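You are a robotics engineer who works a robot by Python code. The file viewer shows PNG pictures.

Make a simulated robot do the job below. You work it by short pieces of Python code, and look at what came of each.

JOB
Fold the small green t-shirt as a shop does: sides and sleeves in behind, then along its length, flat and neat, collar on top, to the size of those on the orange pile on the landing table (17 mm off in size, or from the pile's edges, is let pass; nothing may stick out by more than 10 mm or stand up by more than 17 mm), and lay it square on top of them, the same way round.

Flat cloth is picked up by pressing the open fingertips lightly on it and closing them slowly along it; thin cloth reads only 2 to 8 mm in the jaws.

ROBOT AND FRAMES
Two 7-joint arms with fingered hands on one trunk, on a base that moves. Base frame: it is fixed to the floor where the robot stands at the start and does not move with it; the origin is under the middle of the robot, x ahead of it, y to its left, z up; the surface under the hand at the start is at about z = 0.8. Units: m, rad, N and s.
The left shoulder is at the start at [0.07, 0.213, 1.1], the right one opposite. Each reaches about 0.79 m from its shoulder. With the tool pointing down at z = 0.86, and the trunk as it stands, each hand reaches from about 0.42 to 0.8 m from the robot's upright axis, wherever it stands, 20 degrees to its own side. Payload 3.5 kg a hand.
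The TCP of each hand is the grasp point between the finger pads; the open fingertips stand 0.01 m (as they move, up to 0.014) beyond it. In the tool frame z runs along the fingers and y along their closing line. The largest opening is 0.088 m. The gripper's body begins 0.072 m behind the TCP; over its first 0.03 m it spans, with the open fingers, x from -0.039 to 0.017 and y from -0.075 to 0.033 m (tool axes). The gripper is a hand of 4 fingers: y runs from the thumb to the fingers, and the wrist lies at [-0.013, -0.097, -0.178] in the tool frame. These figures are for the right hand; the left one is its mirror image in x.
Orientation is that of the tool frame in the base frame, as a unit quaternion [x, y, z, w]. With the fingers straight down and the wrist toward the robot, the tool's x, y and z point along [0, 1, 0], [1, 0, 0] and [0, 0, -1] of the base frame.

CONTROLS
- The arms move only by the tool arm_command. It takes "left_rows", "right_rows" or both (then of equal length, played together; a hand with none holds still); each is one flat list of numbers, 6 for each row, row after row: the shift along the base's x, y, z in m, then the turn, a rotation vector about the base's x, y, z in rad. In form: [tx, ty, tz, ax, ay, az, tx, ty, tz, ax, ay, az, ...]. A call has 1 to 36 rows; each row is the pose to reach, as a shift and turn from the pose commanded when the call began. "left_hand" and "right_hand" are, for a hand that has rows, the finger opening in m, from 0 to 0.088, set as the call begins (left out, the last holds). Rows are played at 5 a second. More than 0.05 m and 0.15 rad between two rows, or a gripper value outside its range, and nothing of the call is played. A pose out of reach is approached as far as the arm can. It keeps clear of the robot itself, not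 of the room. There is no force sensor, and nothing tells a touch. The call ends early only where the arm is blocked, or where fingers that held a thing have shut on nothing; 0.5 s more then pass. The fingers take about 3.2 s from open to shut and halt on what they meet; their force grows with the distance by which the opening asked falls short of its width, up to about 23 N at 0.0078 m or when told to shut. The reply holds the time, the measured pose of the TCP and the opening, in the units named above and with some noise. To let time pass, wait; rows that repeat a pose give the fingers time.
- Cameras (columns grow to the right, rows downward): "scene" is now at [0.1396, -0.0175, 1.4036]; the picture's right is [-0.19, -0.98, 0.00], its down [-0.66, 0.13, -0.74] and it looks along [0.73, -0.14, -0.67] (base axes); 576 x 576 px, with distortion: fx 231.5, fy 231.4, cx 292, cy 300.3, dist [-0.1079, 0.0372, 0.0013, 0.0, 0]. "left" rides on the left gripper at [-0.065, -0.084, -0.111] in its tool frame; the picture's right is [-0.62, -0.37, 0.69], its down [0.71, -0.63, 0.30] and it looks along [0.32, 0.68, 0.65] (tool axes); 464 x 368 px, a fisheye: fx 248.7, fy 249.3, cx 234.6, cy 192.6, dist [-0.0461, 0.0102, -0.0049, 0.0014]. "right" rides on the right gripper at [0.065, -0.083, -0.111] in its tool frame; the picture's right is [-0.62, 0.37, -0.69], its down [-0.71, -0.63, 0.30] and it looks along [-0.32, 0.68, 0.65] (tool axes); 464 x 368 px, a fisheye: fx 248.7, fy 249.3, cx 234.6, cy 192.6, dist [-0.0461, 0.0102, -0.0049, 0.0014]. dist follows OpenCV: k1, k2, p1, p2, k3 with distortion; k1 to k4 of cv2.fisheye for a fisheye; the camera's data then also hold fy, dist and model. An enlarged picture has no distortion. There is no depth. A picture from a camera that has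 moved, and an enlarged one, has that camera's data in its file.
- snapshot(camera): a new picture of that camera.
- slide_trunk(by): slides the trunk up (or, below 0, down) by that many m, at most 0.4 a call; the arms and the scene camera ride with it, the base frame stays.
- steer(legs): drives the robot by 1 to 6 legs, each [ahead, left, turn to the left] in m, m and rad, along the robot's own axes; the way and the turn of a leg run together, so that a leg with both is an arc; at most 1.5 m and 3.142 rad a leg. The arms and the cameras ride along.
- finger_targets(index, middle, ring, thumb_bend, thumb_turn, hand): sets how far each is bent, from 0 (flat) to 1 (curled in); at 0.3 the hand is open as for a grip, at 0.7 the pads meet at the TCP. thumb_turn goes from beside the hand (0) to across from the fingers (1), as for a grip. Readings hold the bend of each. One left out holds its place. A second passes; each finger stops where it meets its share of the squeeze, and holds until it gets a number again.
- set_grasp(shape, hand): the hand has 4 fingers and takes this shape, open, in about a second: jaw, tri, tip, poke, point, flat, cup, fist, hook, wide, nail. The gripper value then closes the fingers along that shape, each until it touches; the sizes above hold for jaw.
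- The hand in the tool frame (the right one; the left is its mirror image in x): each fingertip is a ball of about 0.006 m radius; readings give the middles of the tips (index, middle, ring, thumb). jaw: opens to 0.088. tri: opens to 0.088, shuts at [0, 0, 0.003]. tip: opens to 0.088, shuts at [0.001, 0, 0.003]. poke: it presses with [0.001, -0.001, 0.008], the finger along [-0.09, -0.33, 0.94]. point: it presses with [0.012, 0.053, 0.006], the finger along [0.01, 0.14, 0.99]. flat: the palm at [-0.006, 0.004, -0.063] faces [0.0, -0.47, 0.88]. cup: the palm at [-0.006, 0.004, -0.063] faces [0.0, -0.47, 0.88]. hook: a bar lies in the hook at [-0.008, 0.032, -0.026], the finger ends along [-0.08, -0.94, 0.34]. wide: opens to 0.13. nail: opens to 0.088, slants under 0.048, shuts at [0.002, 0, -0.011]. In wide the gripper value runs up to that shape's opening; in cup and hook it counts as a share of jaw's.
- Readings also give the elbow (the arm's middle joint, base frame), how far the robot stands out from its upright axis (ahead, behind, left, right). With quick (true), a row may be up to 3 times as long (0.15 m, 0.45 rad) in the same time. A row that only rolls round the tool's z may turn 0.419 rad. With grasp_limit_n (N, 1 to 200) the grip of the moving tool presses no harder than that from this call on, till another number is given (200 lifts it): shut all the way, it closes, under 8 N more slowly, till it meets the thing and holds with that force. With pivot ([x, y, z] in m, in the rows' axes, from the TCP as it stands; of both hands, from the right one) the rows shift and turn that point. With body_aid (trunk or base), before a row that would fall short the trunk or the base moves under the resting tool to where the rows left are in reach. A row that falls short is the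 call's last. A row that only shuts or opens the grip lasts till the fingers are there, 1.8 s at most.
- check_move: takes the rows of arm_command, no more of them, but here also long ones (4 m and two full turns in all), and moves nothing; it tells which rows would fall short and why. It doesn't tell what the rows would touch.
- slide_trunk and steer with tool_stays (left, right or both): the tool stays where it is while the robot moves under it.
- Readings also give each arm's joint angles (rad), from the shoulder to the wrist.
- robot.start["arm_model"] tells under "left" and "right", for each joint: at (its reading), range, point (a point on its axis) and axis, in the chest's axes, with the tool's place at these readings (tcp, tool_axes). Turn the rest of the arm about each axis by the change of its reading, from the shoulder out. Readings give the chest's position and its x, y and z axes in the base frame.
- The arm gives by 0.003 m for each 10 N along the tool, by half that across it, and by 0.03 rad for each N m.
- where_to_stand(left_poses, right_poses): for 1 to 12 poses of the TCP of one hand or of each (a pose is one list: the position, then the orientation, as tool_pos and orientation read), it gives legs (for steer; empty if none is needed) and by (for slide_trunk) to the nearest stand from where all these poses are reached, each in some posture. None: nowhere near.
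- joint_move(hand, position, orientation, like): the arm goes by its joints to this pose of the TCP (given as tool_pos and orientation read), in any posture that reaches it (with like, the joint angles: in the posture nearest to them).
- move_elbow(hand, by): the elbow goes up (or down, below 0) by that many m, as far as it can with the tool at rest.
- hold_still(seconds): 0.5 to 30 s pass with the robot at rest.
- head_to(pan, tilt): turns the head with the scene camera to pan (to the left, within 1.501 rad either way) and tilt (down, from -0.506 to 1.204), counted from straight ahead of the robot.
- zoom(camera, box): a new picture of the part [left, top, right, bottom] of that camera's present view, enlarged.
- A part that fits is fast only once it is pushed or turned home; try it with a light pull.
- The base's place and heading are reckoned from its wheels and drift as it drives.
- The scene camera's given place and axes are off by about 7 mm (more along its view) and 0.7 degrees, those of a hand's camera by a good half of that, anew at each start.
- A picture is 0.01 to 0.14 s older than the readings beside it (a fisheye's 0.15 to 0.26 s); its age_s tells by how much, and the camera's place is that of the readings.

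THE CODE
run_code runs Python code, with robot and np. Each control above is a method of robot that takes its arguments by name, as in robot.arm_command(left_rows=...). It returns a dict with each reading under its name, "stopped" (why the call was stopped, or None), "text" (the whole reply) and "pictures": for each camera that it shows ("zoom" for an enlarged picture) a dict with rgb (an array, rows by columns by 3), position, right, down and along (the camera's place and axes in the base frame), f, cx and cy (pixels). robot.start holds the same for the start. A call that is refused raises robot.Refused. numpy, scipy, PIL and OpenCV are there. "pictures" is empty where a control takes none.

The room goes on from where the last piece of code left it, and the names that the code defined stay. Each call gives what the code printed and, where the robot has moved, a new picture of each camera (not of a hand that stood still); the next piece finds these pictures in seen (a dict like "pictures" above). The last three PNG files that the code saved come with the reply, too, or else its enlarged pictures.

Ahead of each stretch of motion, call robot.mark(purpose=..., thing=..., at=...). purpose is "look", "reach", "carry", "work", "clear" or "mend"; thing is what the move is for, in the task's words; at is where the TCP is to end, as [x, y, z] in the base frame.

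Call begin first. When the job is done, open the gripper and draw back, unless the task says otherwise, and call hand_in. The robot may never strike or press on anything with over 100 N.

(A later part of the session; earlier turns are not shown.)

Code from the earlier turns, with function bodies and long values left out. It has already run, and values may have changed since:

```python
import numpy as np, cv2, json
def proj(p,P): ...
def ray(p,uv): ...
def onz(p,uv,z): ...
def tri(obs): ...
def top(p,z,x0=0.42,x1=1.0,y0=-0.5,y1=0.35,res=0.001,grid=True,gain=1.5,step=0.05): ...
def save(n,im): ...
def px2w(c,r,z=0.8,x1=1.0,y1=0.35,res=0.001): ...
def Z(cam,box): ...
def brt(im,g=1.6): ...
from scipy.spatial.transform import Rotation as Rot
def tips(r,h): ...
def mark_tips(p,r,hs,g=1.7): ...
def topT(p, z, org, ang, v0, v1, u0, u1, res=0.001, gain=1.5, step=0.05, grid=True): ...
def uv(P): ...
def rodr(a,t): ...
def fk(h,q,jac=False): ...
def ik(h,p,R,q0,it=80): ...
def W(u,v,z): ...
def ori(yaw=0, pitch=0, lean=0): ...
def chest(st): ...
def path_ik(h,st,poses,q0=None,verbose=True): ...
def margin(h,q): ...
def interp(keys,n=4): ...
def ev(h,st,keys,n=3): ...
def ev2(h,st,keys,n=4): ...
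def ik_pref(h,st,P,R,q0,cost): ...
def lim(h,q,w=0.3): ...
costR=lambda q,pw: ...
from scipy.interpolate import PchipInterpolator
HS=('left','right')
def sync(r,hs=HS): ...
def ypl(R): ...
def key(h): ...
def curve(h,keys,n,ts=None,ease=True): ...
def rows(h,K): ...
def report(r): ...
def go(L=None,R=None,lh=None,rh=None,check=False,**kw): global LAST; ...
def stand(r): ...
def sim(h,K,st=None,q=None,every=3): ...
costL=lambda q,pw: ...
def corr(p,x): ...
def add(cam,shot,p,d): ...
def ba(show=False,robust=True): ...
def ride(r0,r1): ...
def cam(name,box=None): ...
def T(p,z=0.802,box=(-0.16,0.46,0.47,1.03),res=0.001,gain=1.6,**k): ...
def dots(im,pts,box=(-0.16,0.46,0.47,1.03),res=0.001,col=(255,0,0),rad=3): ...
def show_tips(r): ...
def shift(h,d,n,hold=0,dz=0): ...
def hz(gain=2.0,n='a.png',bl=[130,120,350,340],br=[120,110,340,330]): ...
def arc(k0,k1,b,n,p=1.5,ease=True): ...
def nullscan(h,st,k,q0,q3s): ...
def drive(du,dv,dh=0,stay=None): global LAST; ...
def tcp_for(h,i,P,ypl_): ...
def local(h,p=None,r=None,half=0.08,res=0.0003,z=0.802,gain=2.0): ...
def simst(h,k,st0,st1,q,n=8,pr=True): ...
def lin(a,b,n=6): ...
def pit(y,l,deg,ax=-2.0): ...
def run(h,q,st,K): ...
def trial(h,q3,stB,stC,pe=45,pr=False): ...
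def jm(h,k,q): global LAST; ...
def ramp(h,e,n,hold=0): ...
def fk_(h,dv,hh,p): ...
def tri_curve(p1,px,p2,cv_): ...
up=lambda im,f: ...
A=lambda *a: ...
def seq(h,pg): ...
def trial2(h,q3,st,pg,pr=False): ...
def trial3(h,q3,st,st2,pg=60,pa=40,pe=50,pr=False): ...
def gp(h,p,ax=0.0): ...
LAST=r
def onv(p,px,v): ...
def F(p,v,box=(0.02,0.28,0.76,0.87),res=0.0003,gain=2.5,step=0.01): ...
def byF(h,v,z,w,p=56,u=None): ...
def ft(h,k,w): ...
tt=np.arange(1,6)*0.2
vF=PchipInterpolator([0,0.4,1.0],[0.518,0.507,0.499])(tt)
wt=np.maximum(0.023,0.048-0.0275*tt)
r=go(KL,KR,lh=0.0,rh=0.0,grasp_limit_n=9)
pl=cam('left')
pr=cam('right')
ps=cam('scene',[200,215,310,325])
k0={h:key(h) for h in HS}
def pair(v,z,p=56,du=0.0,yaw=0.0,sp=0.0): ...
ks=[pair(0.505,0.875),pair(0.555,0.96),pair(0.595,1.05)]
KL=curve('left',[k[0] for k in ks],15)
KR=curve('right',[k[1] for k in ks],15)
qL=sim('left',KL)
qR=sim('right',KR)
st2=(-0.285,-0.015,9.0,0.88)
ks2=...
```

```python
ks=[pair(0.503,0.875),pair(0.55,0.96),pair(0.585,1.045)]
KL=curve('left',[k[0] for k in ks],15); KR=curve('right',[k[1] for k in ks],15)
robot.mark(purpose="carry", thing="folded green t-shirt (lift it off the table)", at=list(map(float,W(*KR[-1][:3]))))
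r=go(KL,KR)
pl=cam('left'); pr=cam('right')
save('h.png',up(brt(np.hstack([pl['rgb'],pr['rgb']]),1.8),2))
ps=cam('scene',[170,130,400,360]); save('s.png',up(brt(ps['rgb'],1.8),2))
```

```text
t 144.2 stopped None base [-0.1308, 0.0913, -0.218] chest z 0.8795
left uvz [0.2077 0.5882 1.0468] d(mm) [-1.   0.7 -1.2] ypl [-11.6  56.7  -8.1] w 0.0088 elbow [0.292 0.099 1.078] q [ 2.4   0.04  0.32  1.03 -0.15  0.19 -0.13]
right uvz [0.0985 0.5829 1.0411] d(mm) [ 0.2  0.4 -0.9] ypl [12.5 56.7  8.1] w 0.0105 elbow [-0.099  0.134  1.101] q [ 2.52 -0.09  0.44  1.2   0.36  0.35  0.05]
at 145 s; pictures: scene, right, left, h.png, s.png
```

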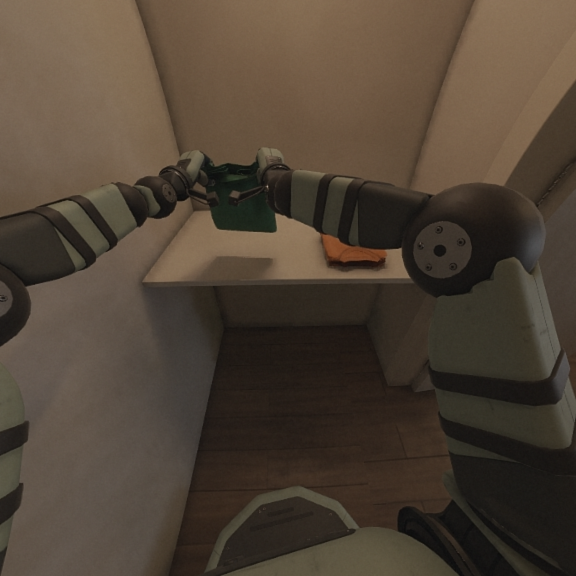

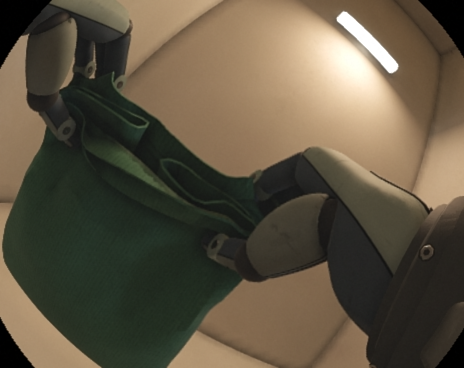

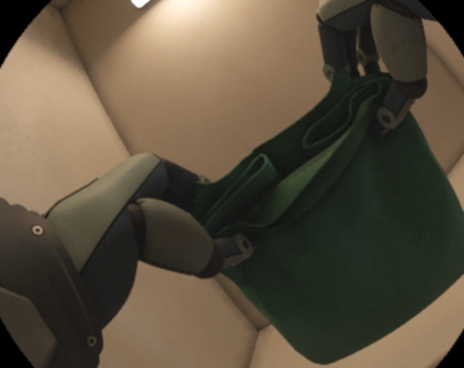

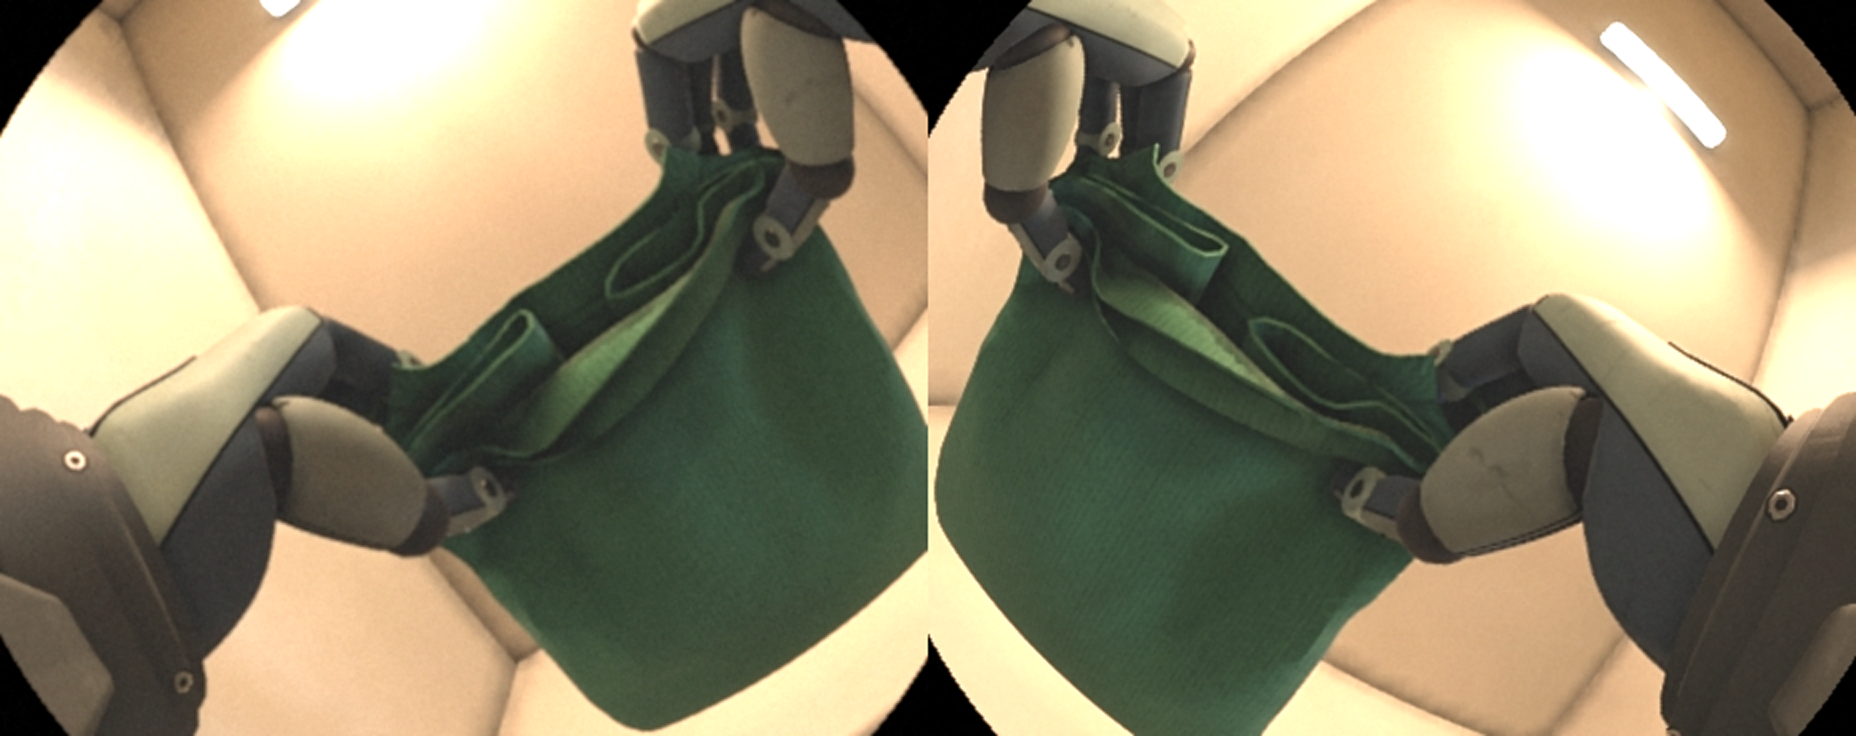

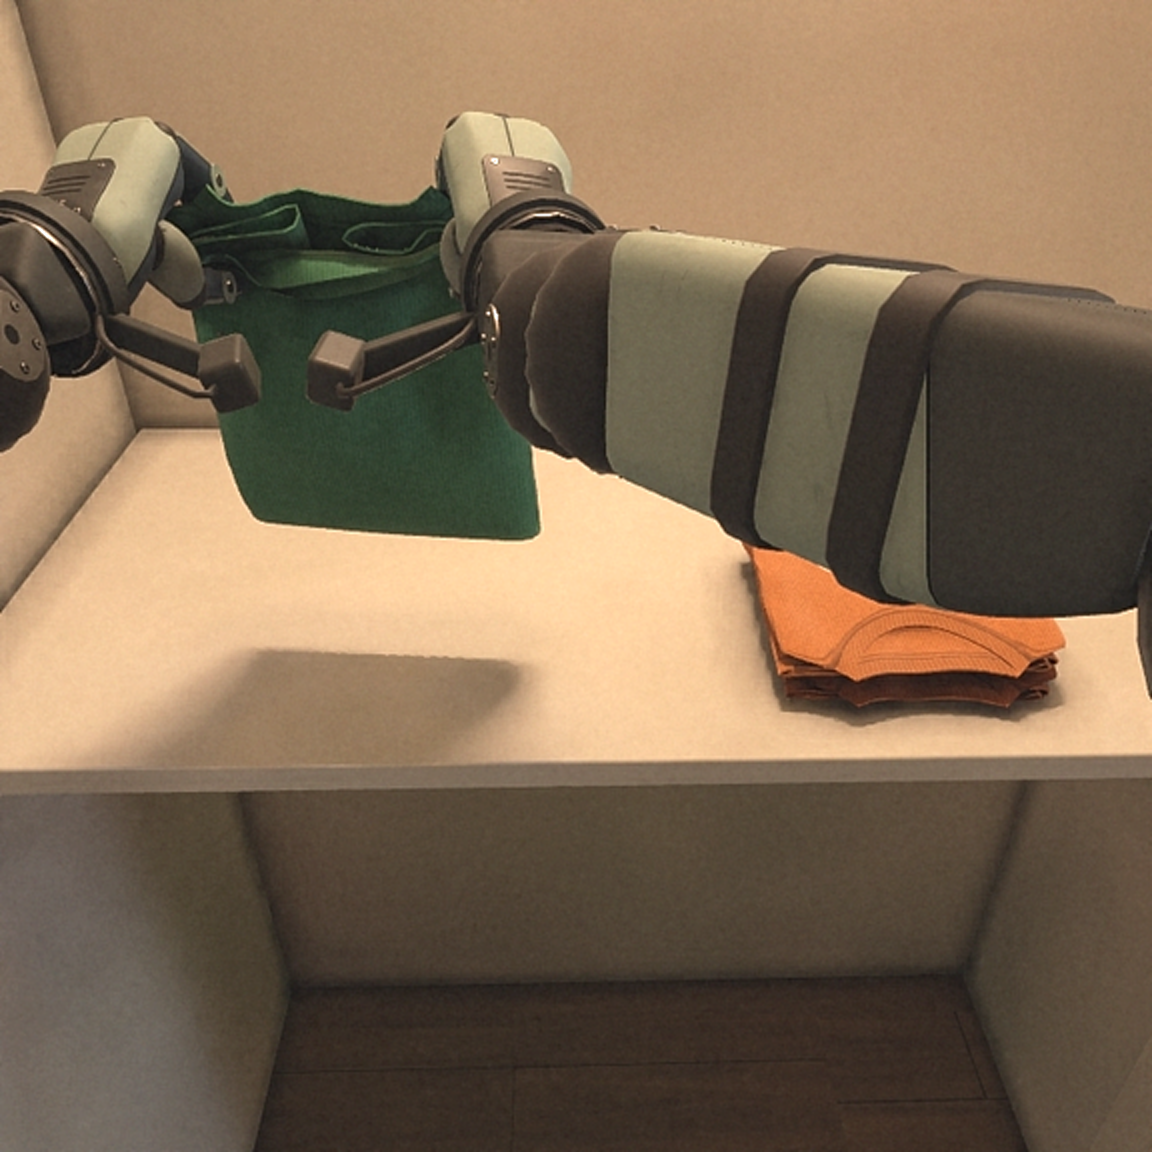

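```python
for obs in ([(ps,(131,260)),(pl,(322,364))],[(ps,(131,260)),(pr,(6,262))],[(pl,(322,364)),(pr,(6,262))],[(ps,(268,269)),(pl,(470,272))],[(ps,(268,269)),(pr,(140,392))]):
    X,e=tri(obs); print(uv(X).round(3),e)
import itertools
path=[(0.785,1.03,56),(0.785,1.0,56),(0.74,0.99,56),(0.69,0.94,56),(0.64,0.89,56),(0.60,0.85,54),(0.575,0.845,52)]
def ev(st,qs):
    out=[]
    for i,h in enumerate(HS):
        K=[pair(v,z,p,du=-0.33)[i] for v,z,p in path]
        o=path_ik(h,st,[(W(*k[:3]),ori(*k[3:6])) for k in K],qs[i],False)
        Q=np.array([x[0] for x in o]); out.append((round(max(x[1] for x in o),3),Q.min(0).round(2),Q.max(0).round(2),np.round([min(x[2][3][0] for x in o),max(x[2][3][0] for x in o)],2)))
    return out
qs=[LAST[h+'_joint angles'] for h in HS]
for st in [(-0.28,0.0,9,0.88),(-0.25,0.0,5,0.88),(-0.22,0.0,3,0.88),(-0.18,0.0,0,0.88),(-0.18,-0.02,0,0.88),(-0.2,-0.01,0,0.88)]:
    print(st)
    for o in ev(st,qs): print('  ',*o)
```

```text
[0.241 0.66  0.876] [0.0037, 0.0037]
[0.223 0.607 0.901] [0.002, 0.002]
[0.233 0.624 0.897] [0.0058, 0.0058]
[0.063 0.627 0.873] [0.0041, 0.0041]
[0.062 0.603 0.885] [0.0041, 0.0041]
(-0.28, 0.0, 9, 0.88)
   0.0 [ 2.11 -0.07  0.15  0.52 -0.5  -0.   -0.44] [ 2.54  0.09  0.33  2.06 -0.14  0.97 -0.11] [-0.05 -0.01]
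   0.0 [ 2.32 -0.08  0.36  0.96  0.25  0.28 -0.02] [ 2.52 -0.03  0.8   2.05  1.29  1.05  0.83] [-0.43 -0.41]
(-0.25, 0.0, 5, 0.88)
   0.0 [ 2.22 -0.02  0.19  0.74 -0.33  0.11 -0.31] [ 2.58  0.09  0.31  2.12 -0.08  1.04 -0.1 ] [-0.03  0.  ]
   0.0 [ 2.3  -0.09  0.37  0.92  0.18  0.26 -0.04] [2.51 0.04 0.81 2.07 1.12 1.09 0.63] [-0.43 -0.4 ]
(-0.22, 0.0, 3, 0.88)
   0.0 [ 2.25 -0.04  0.28  0.8  -0.1   0.15 -0.15] [ 2.58  0.09  0.32  2.14 -0.03  1.08 -0.09] [-0.01  0.02]
   0.0 [ 2.3  -0.07  0.36  0.93  0.12  0.25 -0.06] [2.52 0.13 0.77 2.12 0.91 1.13 0.42] [-0.43 -0.39]
(-0.18, 0.0, 0, 0.88)
   0.0 [ 2.28 -0.06  0.32  0.86  0.04  0.19 -0.07] [2.55 0.12 0.53 2.14 0.43 1.1  0.15] [0.01 0.05]
   0.0 [ 2.29 -0.04  0.35  0.91  0.04  0.23 -0.08] [2.53 0.15 0.57 2.15 0.44 1.14 0.11] [-0.42 -0.37]
(-0.18, -0.02, 0, 0.88)
   0.0 [ 2.17 -0.09  0.31  0.63  0.03  0.09 -0.08] [2.52 0.09 0.47 2.07 0.3  1.06 0.08] [-0.    0.05]
   0.0 [ 2.19 -0.07  0.34  0.7   0.02  0.13 -0.09] [2.5  0.11 0.5  2.08 0.3  1.09 0.05] [-0.41 -0.36]
(-0.2, -0.01, 0, 0.88)
   0.0 [ 2.25 -0.03  0.3   0.79 -0.01  0.16 -0.09] [ 2.57  0.12  0.39  2.13  0.16  1.09 -0.02] [-0.    0.04]
   0.0 [ 2.22 -0.1   0.36  0.77  0.07  0.17 -0.08] [2.49 0.1  0.63 2.08 0.55 1.1  0.2 ] [-0.42 -0.37]
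at 145 s; pictures: none, as the robot has not moved
```

```python
robot.mark(purpose="carry", thing="folded green t-shirt (to the orange pile)", at=list(map(float,W(-0.234,0.735,1.042))))
r=drive(-0.215,0.135,dh=-9)
sync(r)
print(key('left'),key('right'))
pl=cam('left'); pr=cam('right'); p0=cam('scene')
save('h.png',up(brt(np.hstack([pl['rgb'],pr['rgb']]),1.8),2))
```

```text
t 147.1 stopped None base [-0.0839, -0.1629, -0.373] chest z 0.879
left uvz [-0.1257  0.7408  1.0463] d(mm) [ 1.6 -1.1 -1.7] ypl [-20.3  56.8  -7.7] w 0.0088 elbow [0.037 0.269 1.079] q [ 2.4   0.05  0.31  1.03 -0.16  0.2  -0.13]
right uvz [-0.2339  0.7187  1.0403] d(mm) [ 1.9 -1.2 -1.7] ypl [ 3.6 56.7  8.2] w 0.0105 elbow [-0.355  0.244  1.1  ] q [ 2.52 -0.09  0.44  1.2   0.36  0.35  0.05]
[-0.182 -0.018  0.129  0.879]
[ -0.12573364   0.74083031   1.0463     -20.32977411  56.7976476   -7.65394698] [-0.23386064  0.71872053  1.0403      3.58676493 56.72048655  8.24004699]
at 148 s; pictures: scene, right, left, h.png
```

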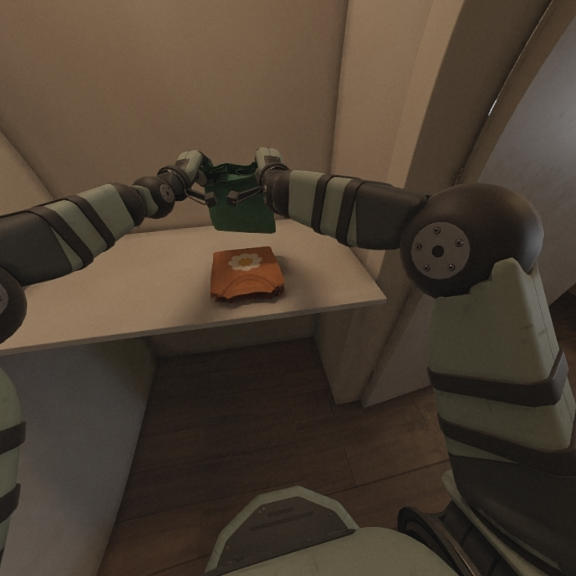

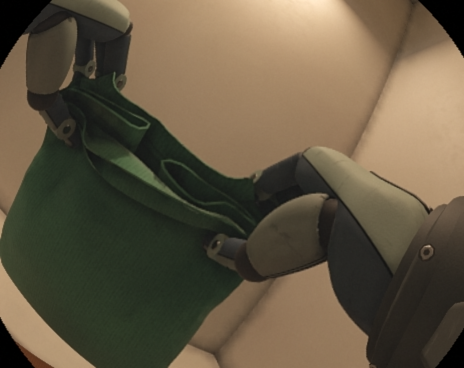

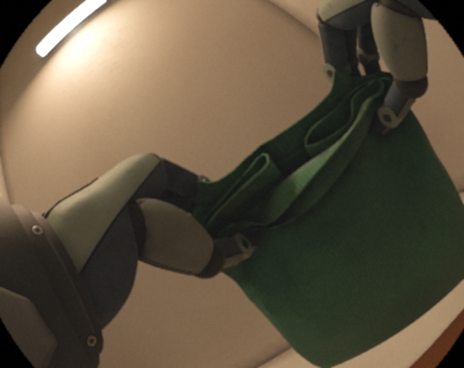

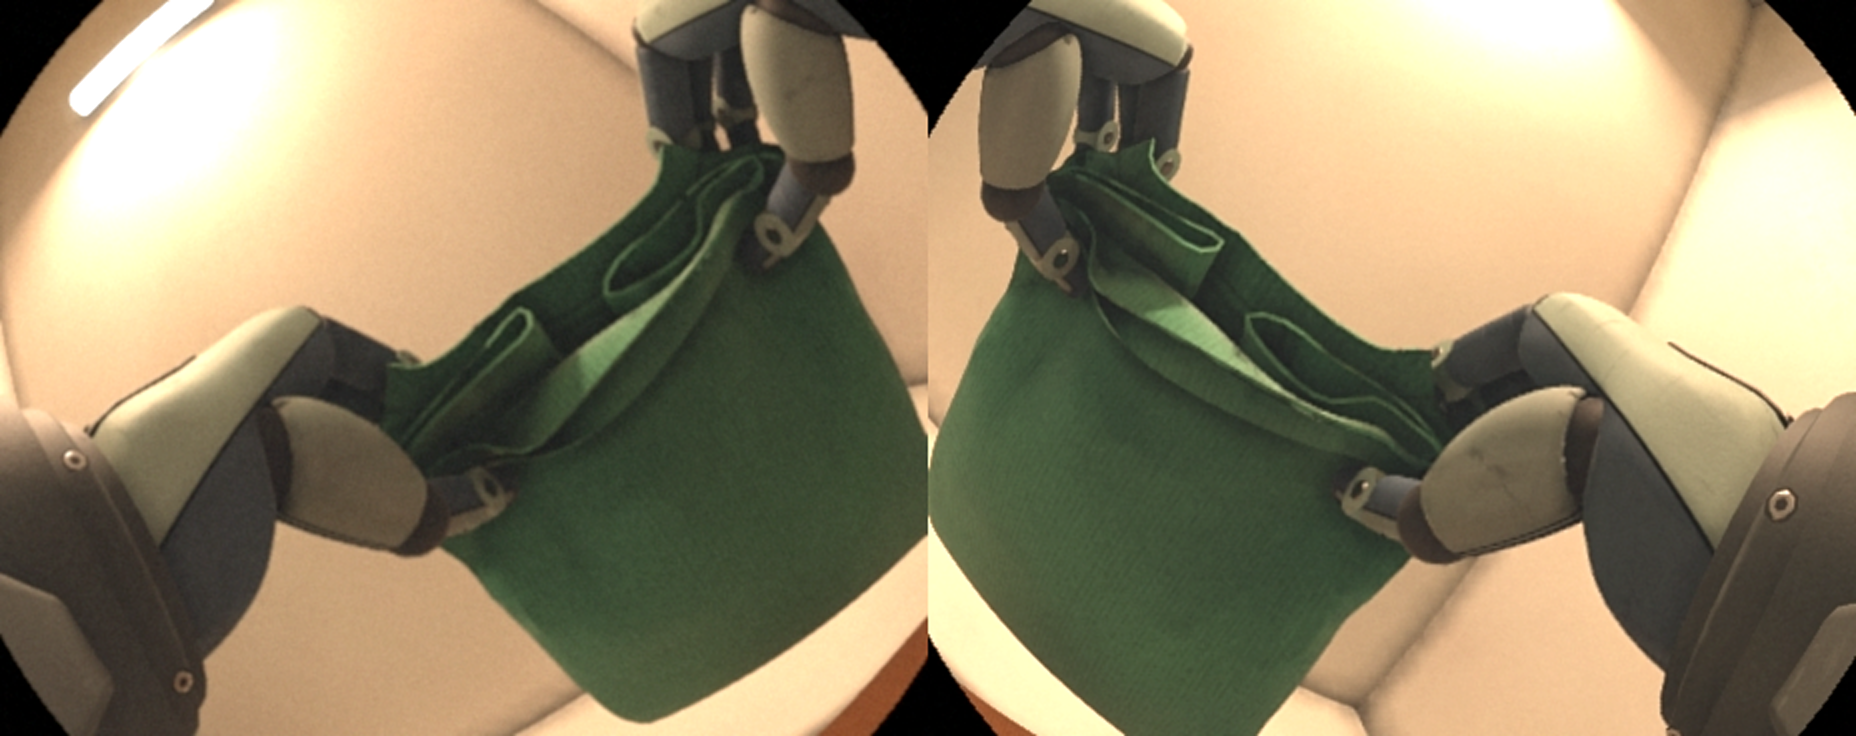

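```python
PP=cam('scene',[195,215,305,325]); save('s.png',up(brt(PP['rgb'],2.0),2))
PB=(-0.31,-0.05,0.47,0.81)
save('t.png',T(PP,0.832,box=PB,res=0.0004,step=0.02,gain=2.0))
p0=cam('scene',[60,200,400,380]); 
save('t2.png',T(p0,0.80,box=(-0.55,0.15,0.44,0.6),res=0.0005,step=0.02,gain=2.0))
```

```text
at 148 s; pictures: s.png, t.png, t2.png
```

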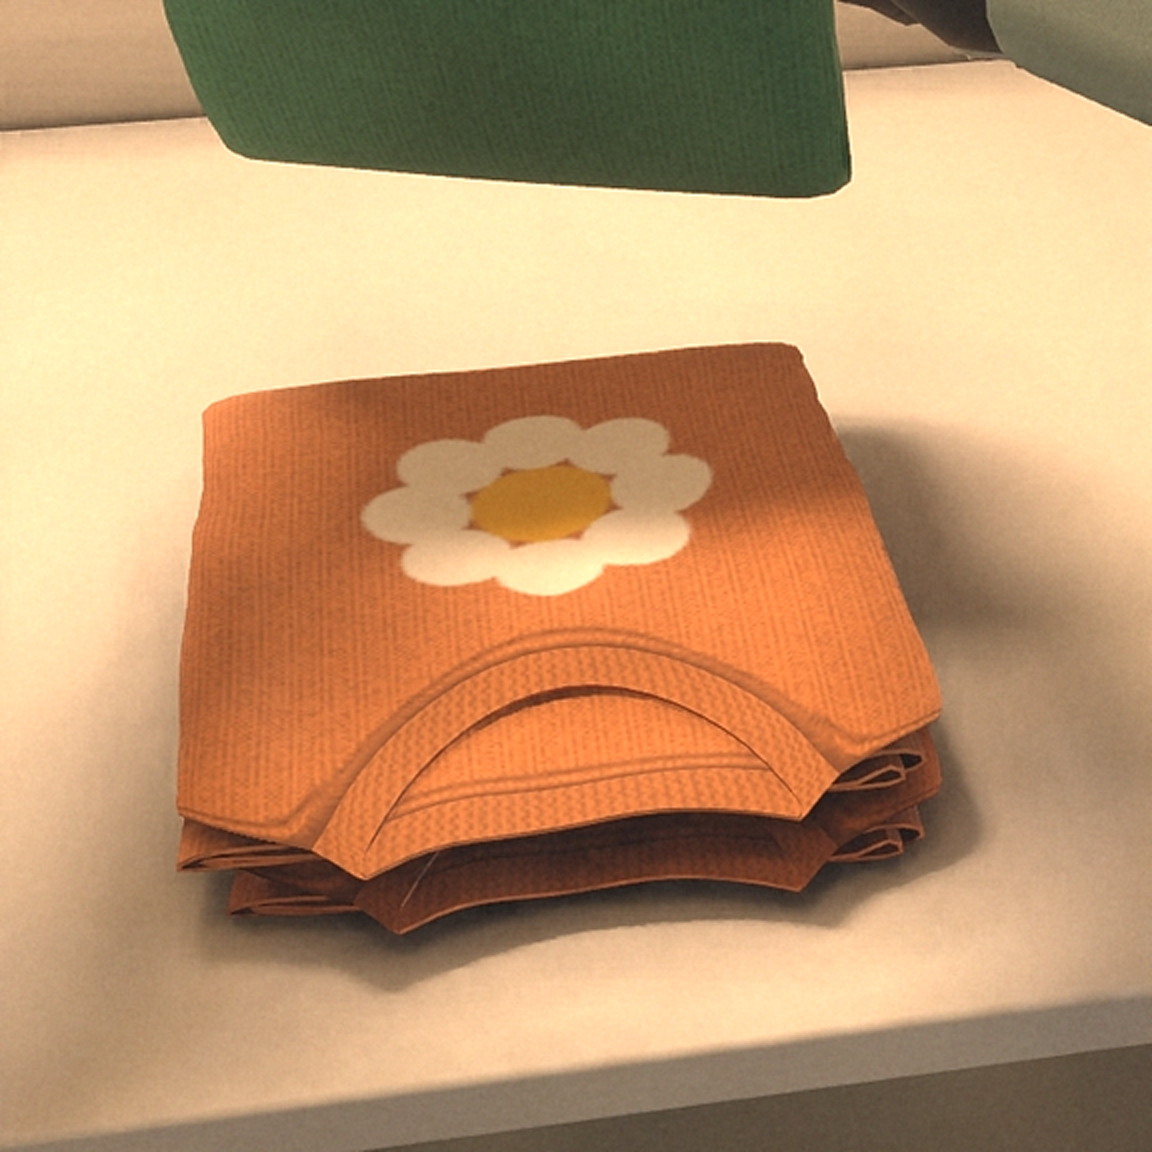

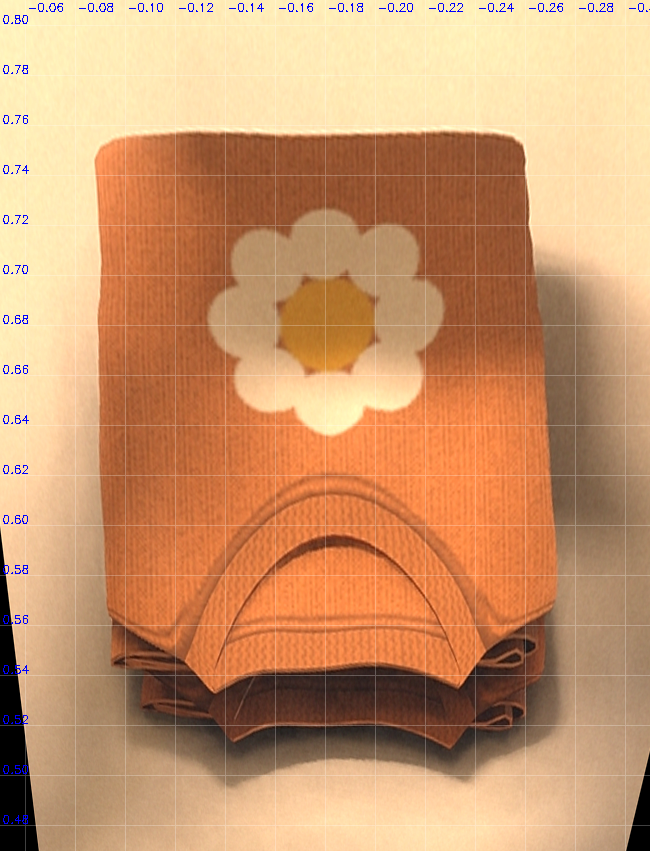

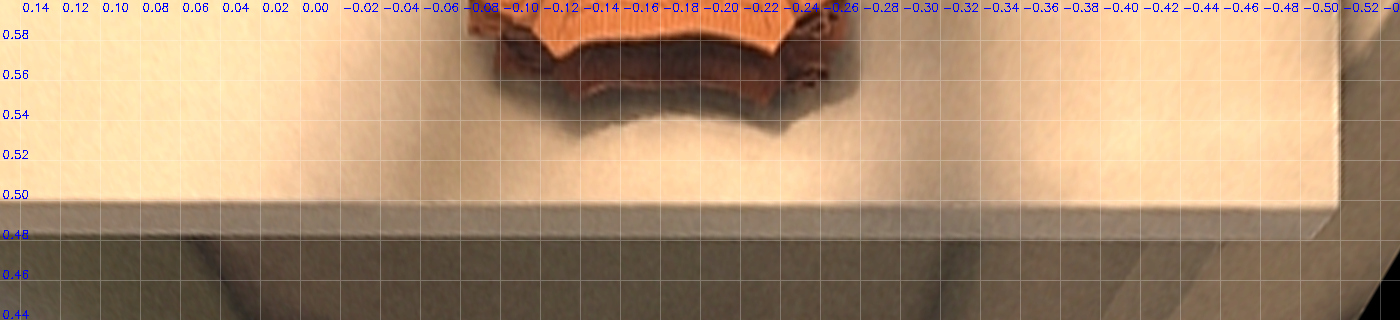

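```python
U0=(k0['left'][0]+k0['right'][0])/2
def pr2(u,v,z,p=56,yaw=1.0,sp=0.0): return pair(v,z,p,du=u-U0,yaw=yaw,sp=sp)
ks=[pr2(-0.176,0.742,1.012)]
KL=curve('left',[k[0] for k in ks],7); KR=curve('right',[k[1] for k in ks],7)
print(KL[-1].round(3),KR[-1].round(3))
sim('left',KL); sim('right',KR)
robot.mark(purpose="carry", thing="folded green t-shirt (lay it on the orange pile)", at=list(map(float,W(*pr2(-0.18,0.582,0.85)[1][:3]))))
r=go(KL,KR)
pl=cam('left'); pr=cam('right')
save('h.png',up(brt(np.hstack([pl['rgb'],pr['rgb']]),1.8),2))
ps=cam('scene',[185,190,315,320]); save('s.png',up(brt(ps['rgb'],2.0),2))
save('t.png',T(ps,0.836,box=PB,res=0.0004,step=0.02,gain=2.0))
```

```text
[ -0.121   0.744   1.015 -10.679  56.796  -7.775] [-0.231  0.74   1.009 13.524 56.915  8.322]
l 0 [ -0.125   0.741   1.044 -19.537  56.798  -7.664] e 0.0 q [ 2.39  0.03  0.32  1.02 -0.13  0.2  -0.12] elb [0.03 0.27 1.08] j5 [-0.02  0.49  1.07]
l 3 [ -0.123   0.742   1.028 -14.565  56.797  -7.726] e 0.0 q [ 2.4  -0.    0.33  1.08 -0.02  0.29 -0.09] elb [0.02 0.27 1.08] j5 [-0.04  0.48  1.06]
l 6 [ -0.121   0.744   1.015 -10.679  56.796  -7.775] e 0.0 q [ 2.4  -0.03  0.34  1.12  0.09  0.34 -0.05] elb [0.01 0.27 1.08] j5 [-0.05  0.48  1.05]
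r 0 [-0.234  0.721  1.038  4.403 56.736  8.247] e 0.0 q [ 2.5  -0.08  0.42  1.19  0.32  0.35  0.04] elb [-0.36  0.25  1.1 ] j5 [-0.27  0.45  1.07]
r 3 [-0.232  0.732  1.022  9.523 56.837  8.289] e 0.0 q [ 2.44 -0.04  0.38  1.17  0.16  0.37 -0.02] elb [-0.37  0.26  1.09] j5 [-0.3   0.47  1.06]
r 6 [-0.231  0.74   1.009 13.524 56.915  8.322] e 0.0 q [ 2.39 -0.01  0.35  1.14  0.03  0.36 -0.07] elb [-0.38  0.27  1.08] j5 [-0.31  0.48  1.04]
t 150.7 stopped None base [-0.0838, -0.1632, -0.373] chest z 0.879
left uvz [-0.1183  0.7426  1.0163] d(mm) [ 2.5 -0.9  1.3] ypl [-10.8  56.8  -7.6] w 0.0088 elbow [0.018 0.265 1.083] q [ 2.42 -0.01  0.34  1.15  0.07  0.36 -0.06]
right uvz [-0.2287  0.7397  1.0107] d(mm) [ 2.6 -0.8  1.7] ypl [13.4 56.9  8.4] w 0.0105 elbow [-0.378  0.269  1.08 ] q [ 2.41 -0.02  0.36  1.15  0.05  0.36 -0.06]
at 151 s; pictures: scene, right, left, h.png, s.png, t.png
```

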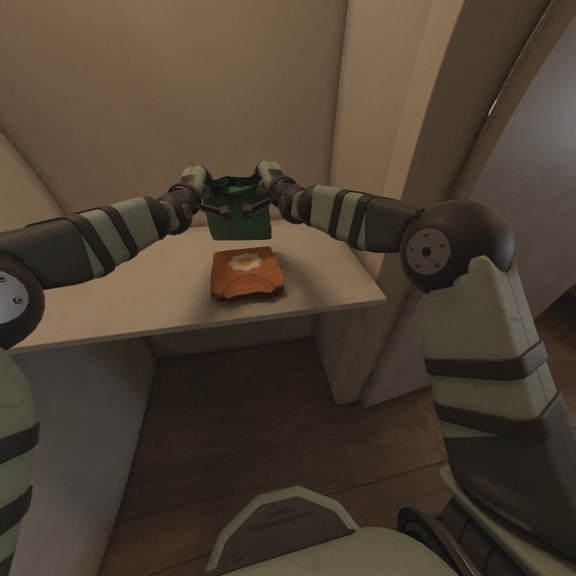

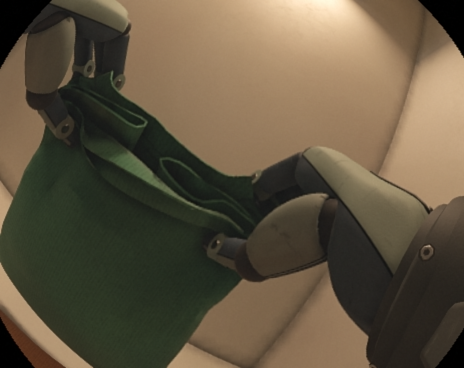

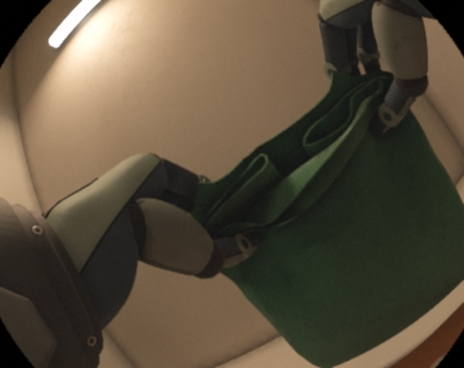

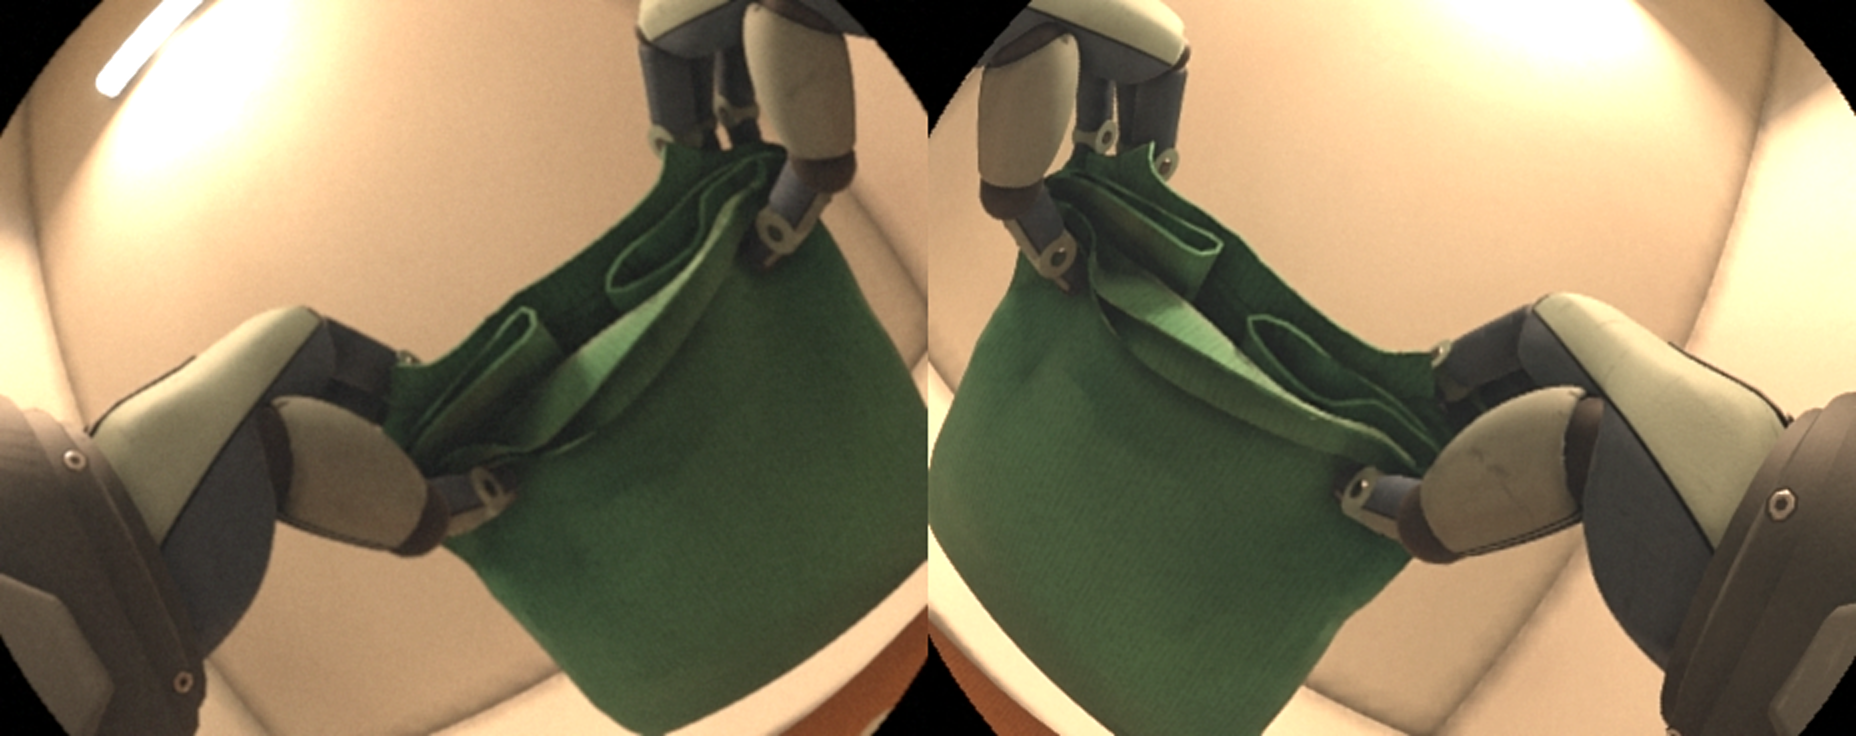

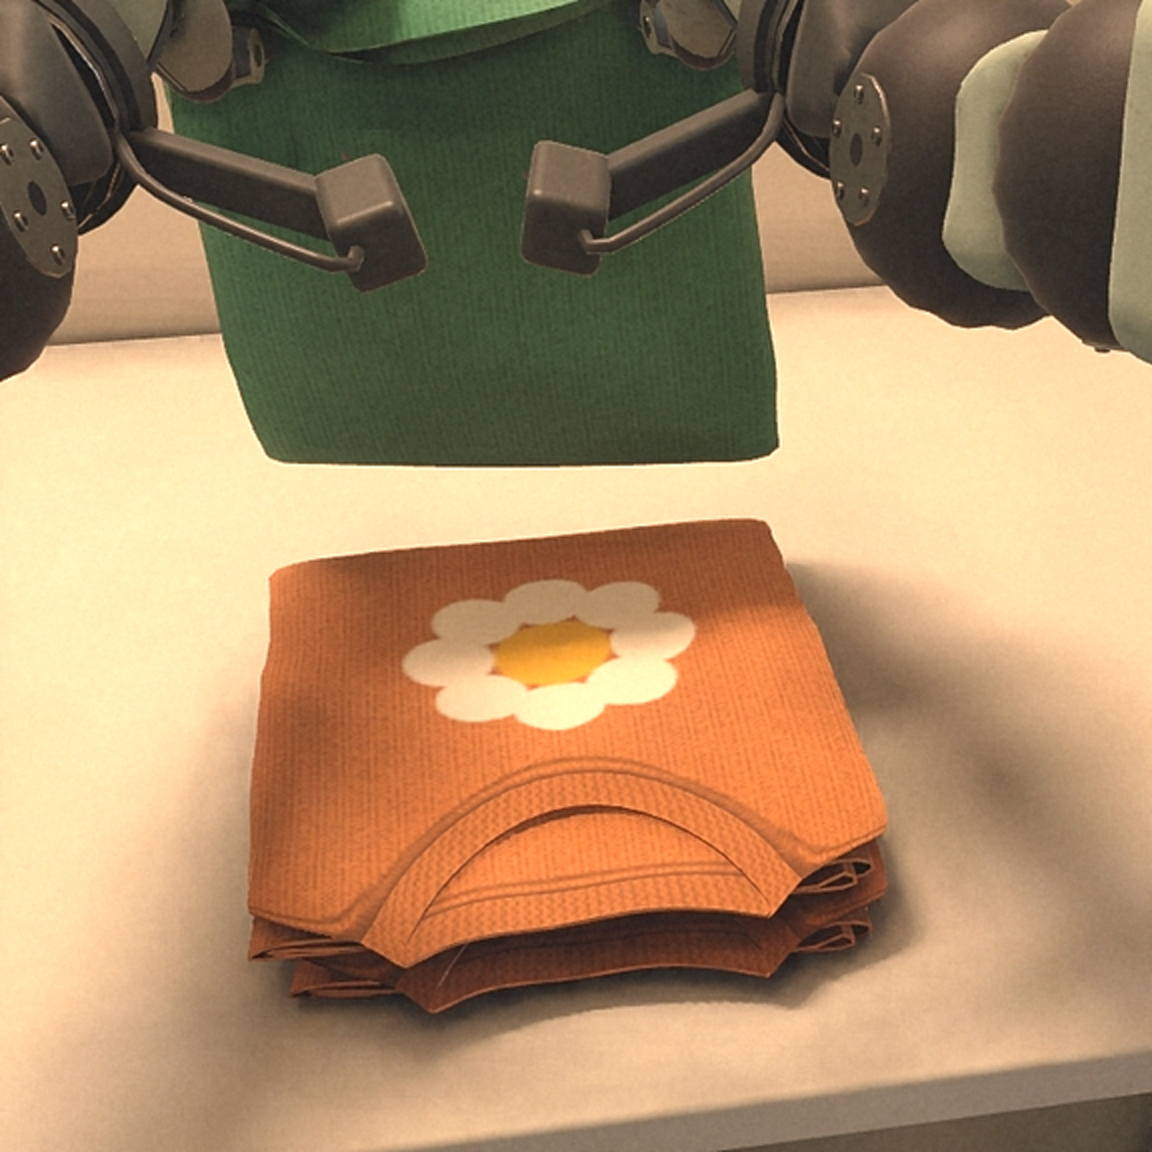

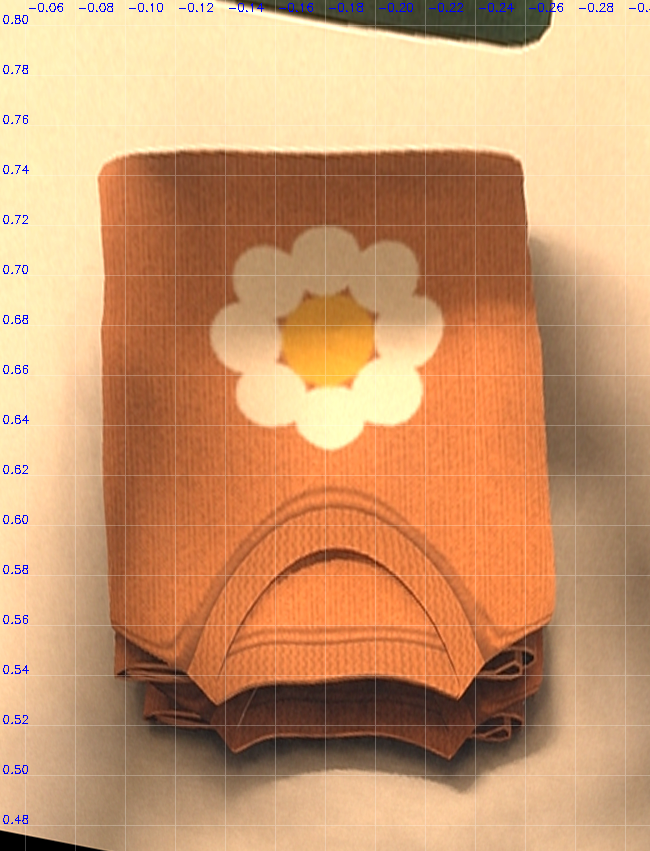

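```python
ks=[pr2(-0.177,0.724,0.988),pr2(-0.178,0.686,0.957),pr2(-0.179,0.652,0.922)]
KL=curve('left',[k[0] for k in ks],11); KR=curve('right',[k[1] for k in ks],11)
sim('left',KL,every=5); sim('right',KR,every=5)
r=go(KL,KR)
pl=cam('left'); pr=cam('right')
save('h.png',up(brt(np.hstack([pl['rgb'],pr['rgb']]),1.8),2))
ps=cam('scene',[185,190,315,320]); save('s.png',up(brt(ps['rgb'],2.0),2))
```

```text
l 0 [ -0.121   0.74    1.01  -10.679  56.796  -7.775] e 0.0 q [ 2.41 -0.02  0.34  1.15  0.09  0.37 -0.05] elb [0.01 0.27 1.08] j5 [-0.05  0.48  1.05]
l 5 [ -0.123   0.693   0.965 -10.679  56.796  -7.775] e 0.0 q [ 2.51  0.01  0.36  1.5   0.12  0.61 -0.02] elb [0.02 0.25 1.1 ] j5 [-0.05  0.44  1.02]
l 10 [ -0.124   0.654   0.925 -10.679  56.796  -7.775] e 0.0 q [2.55 0.02 0.38 1.73 0.16 0.8  0.02] elb [0.03 0.24 1.11] j5 [-0.06  0.41  0.99]
r 0 [-0.232  0.737  1.004 13.524 56.915  8.322] e 0.0 q [ 2.4  -0.01  0.35  1.17  0.03  0.38 -0.07] elb [-0.38  0.27  1.08] j5 [-0.31  0.48  1.04]
r 5 [-0.233  0.69   0.959 13.524 56.915  8.322] e 0.0 q [ 2.5   0.03  0.35  1.52  0.04  0.63 -0.06] elb [-0.39  0.25  1.1 ] j5 [-0.32  0.44  1.01]
r 10 [-0.234  0.65   0.919 13.524 56.915  8.322] e 0.0 q [ 2.54  0.04  0.36  1.75  0.05  0.82 -0.05] elb [-0.4   0.24  1.11] j5 [-0.32  0.41  0.98]
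t 153.5 stopped None base [-0.0838, -0.1632, -0.373] chest z 0.879
left uvz [-0.1214  0.6527  0.9266] d(mm) [ 2.3 -0.8  1.6] ypl [-11.   56.8  -7.9] w 0.0088 elbow [0.031 0.233 1.112] q [2.57 0.03 0.36 1.76 0.13 0.81 0.01]
right uvz [-0.2319  0.6497  0.9201] d(mm) [ 2.4 -0.8  1.1] ypl [13.5 57.   8.3] w 0.0105 elbow [-0.392  0.24   1.108] q [ 2.55  0.03  0.38  1.76  0.09  0.82 -0.03]
at 154 s; pictures: scene, right, left, h.png, s.png
```

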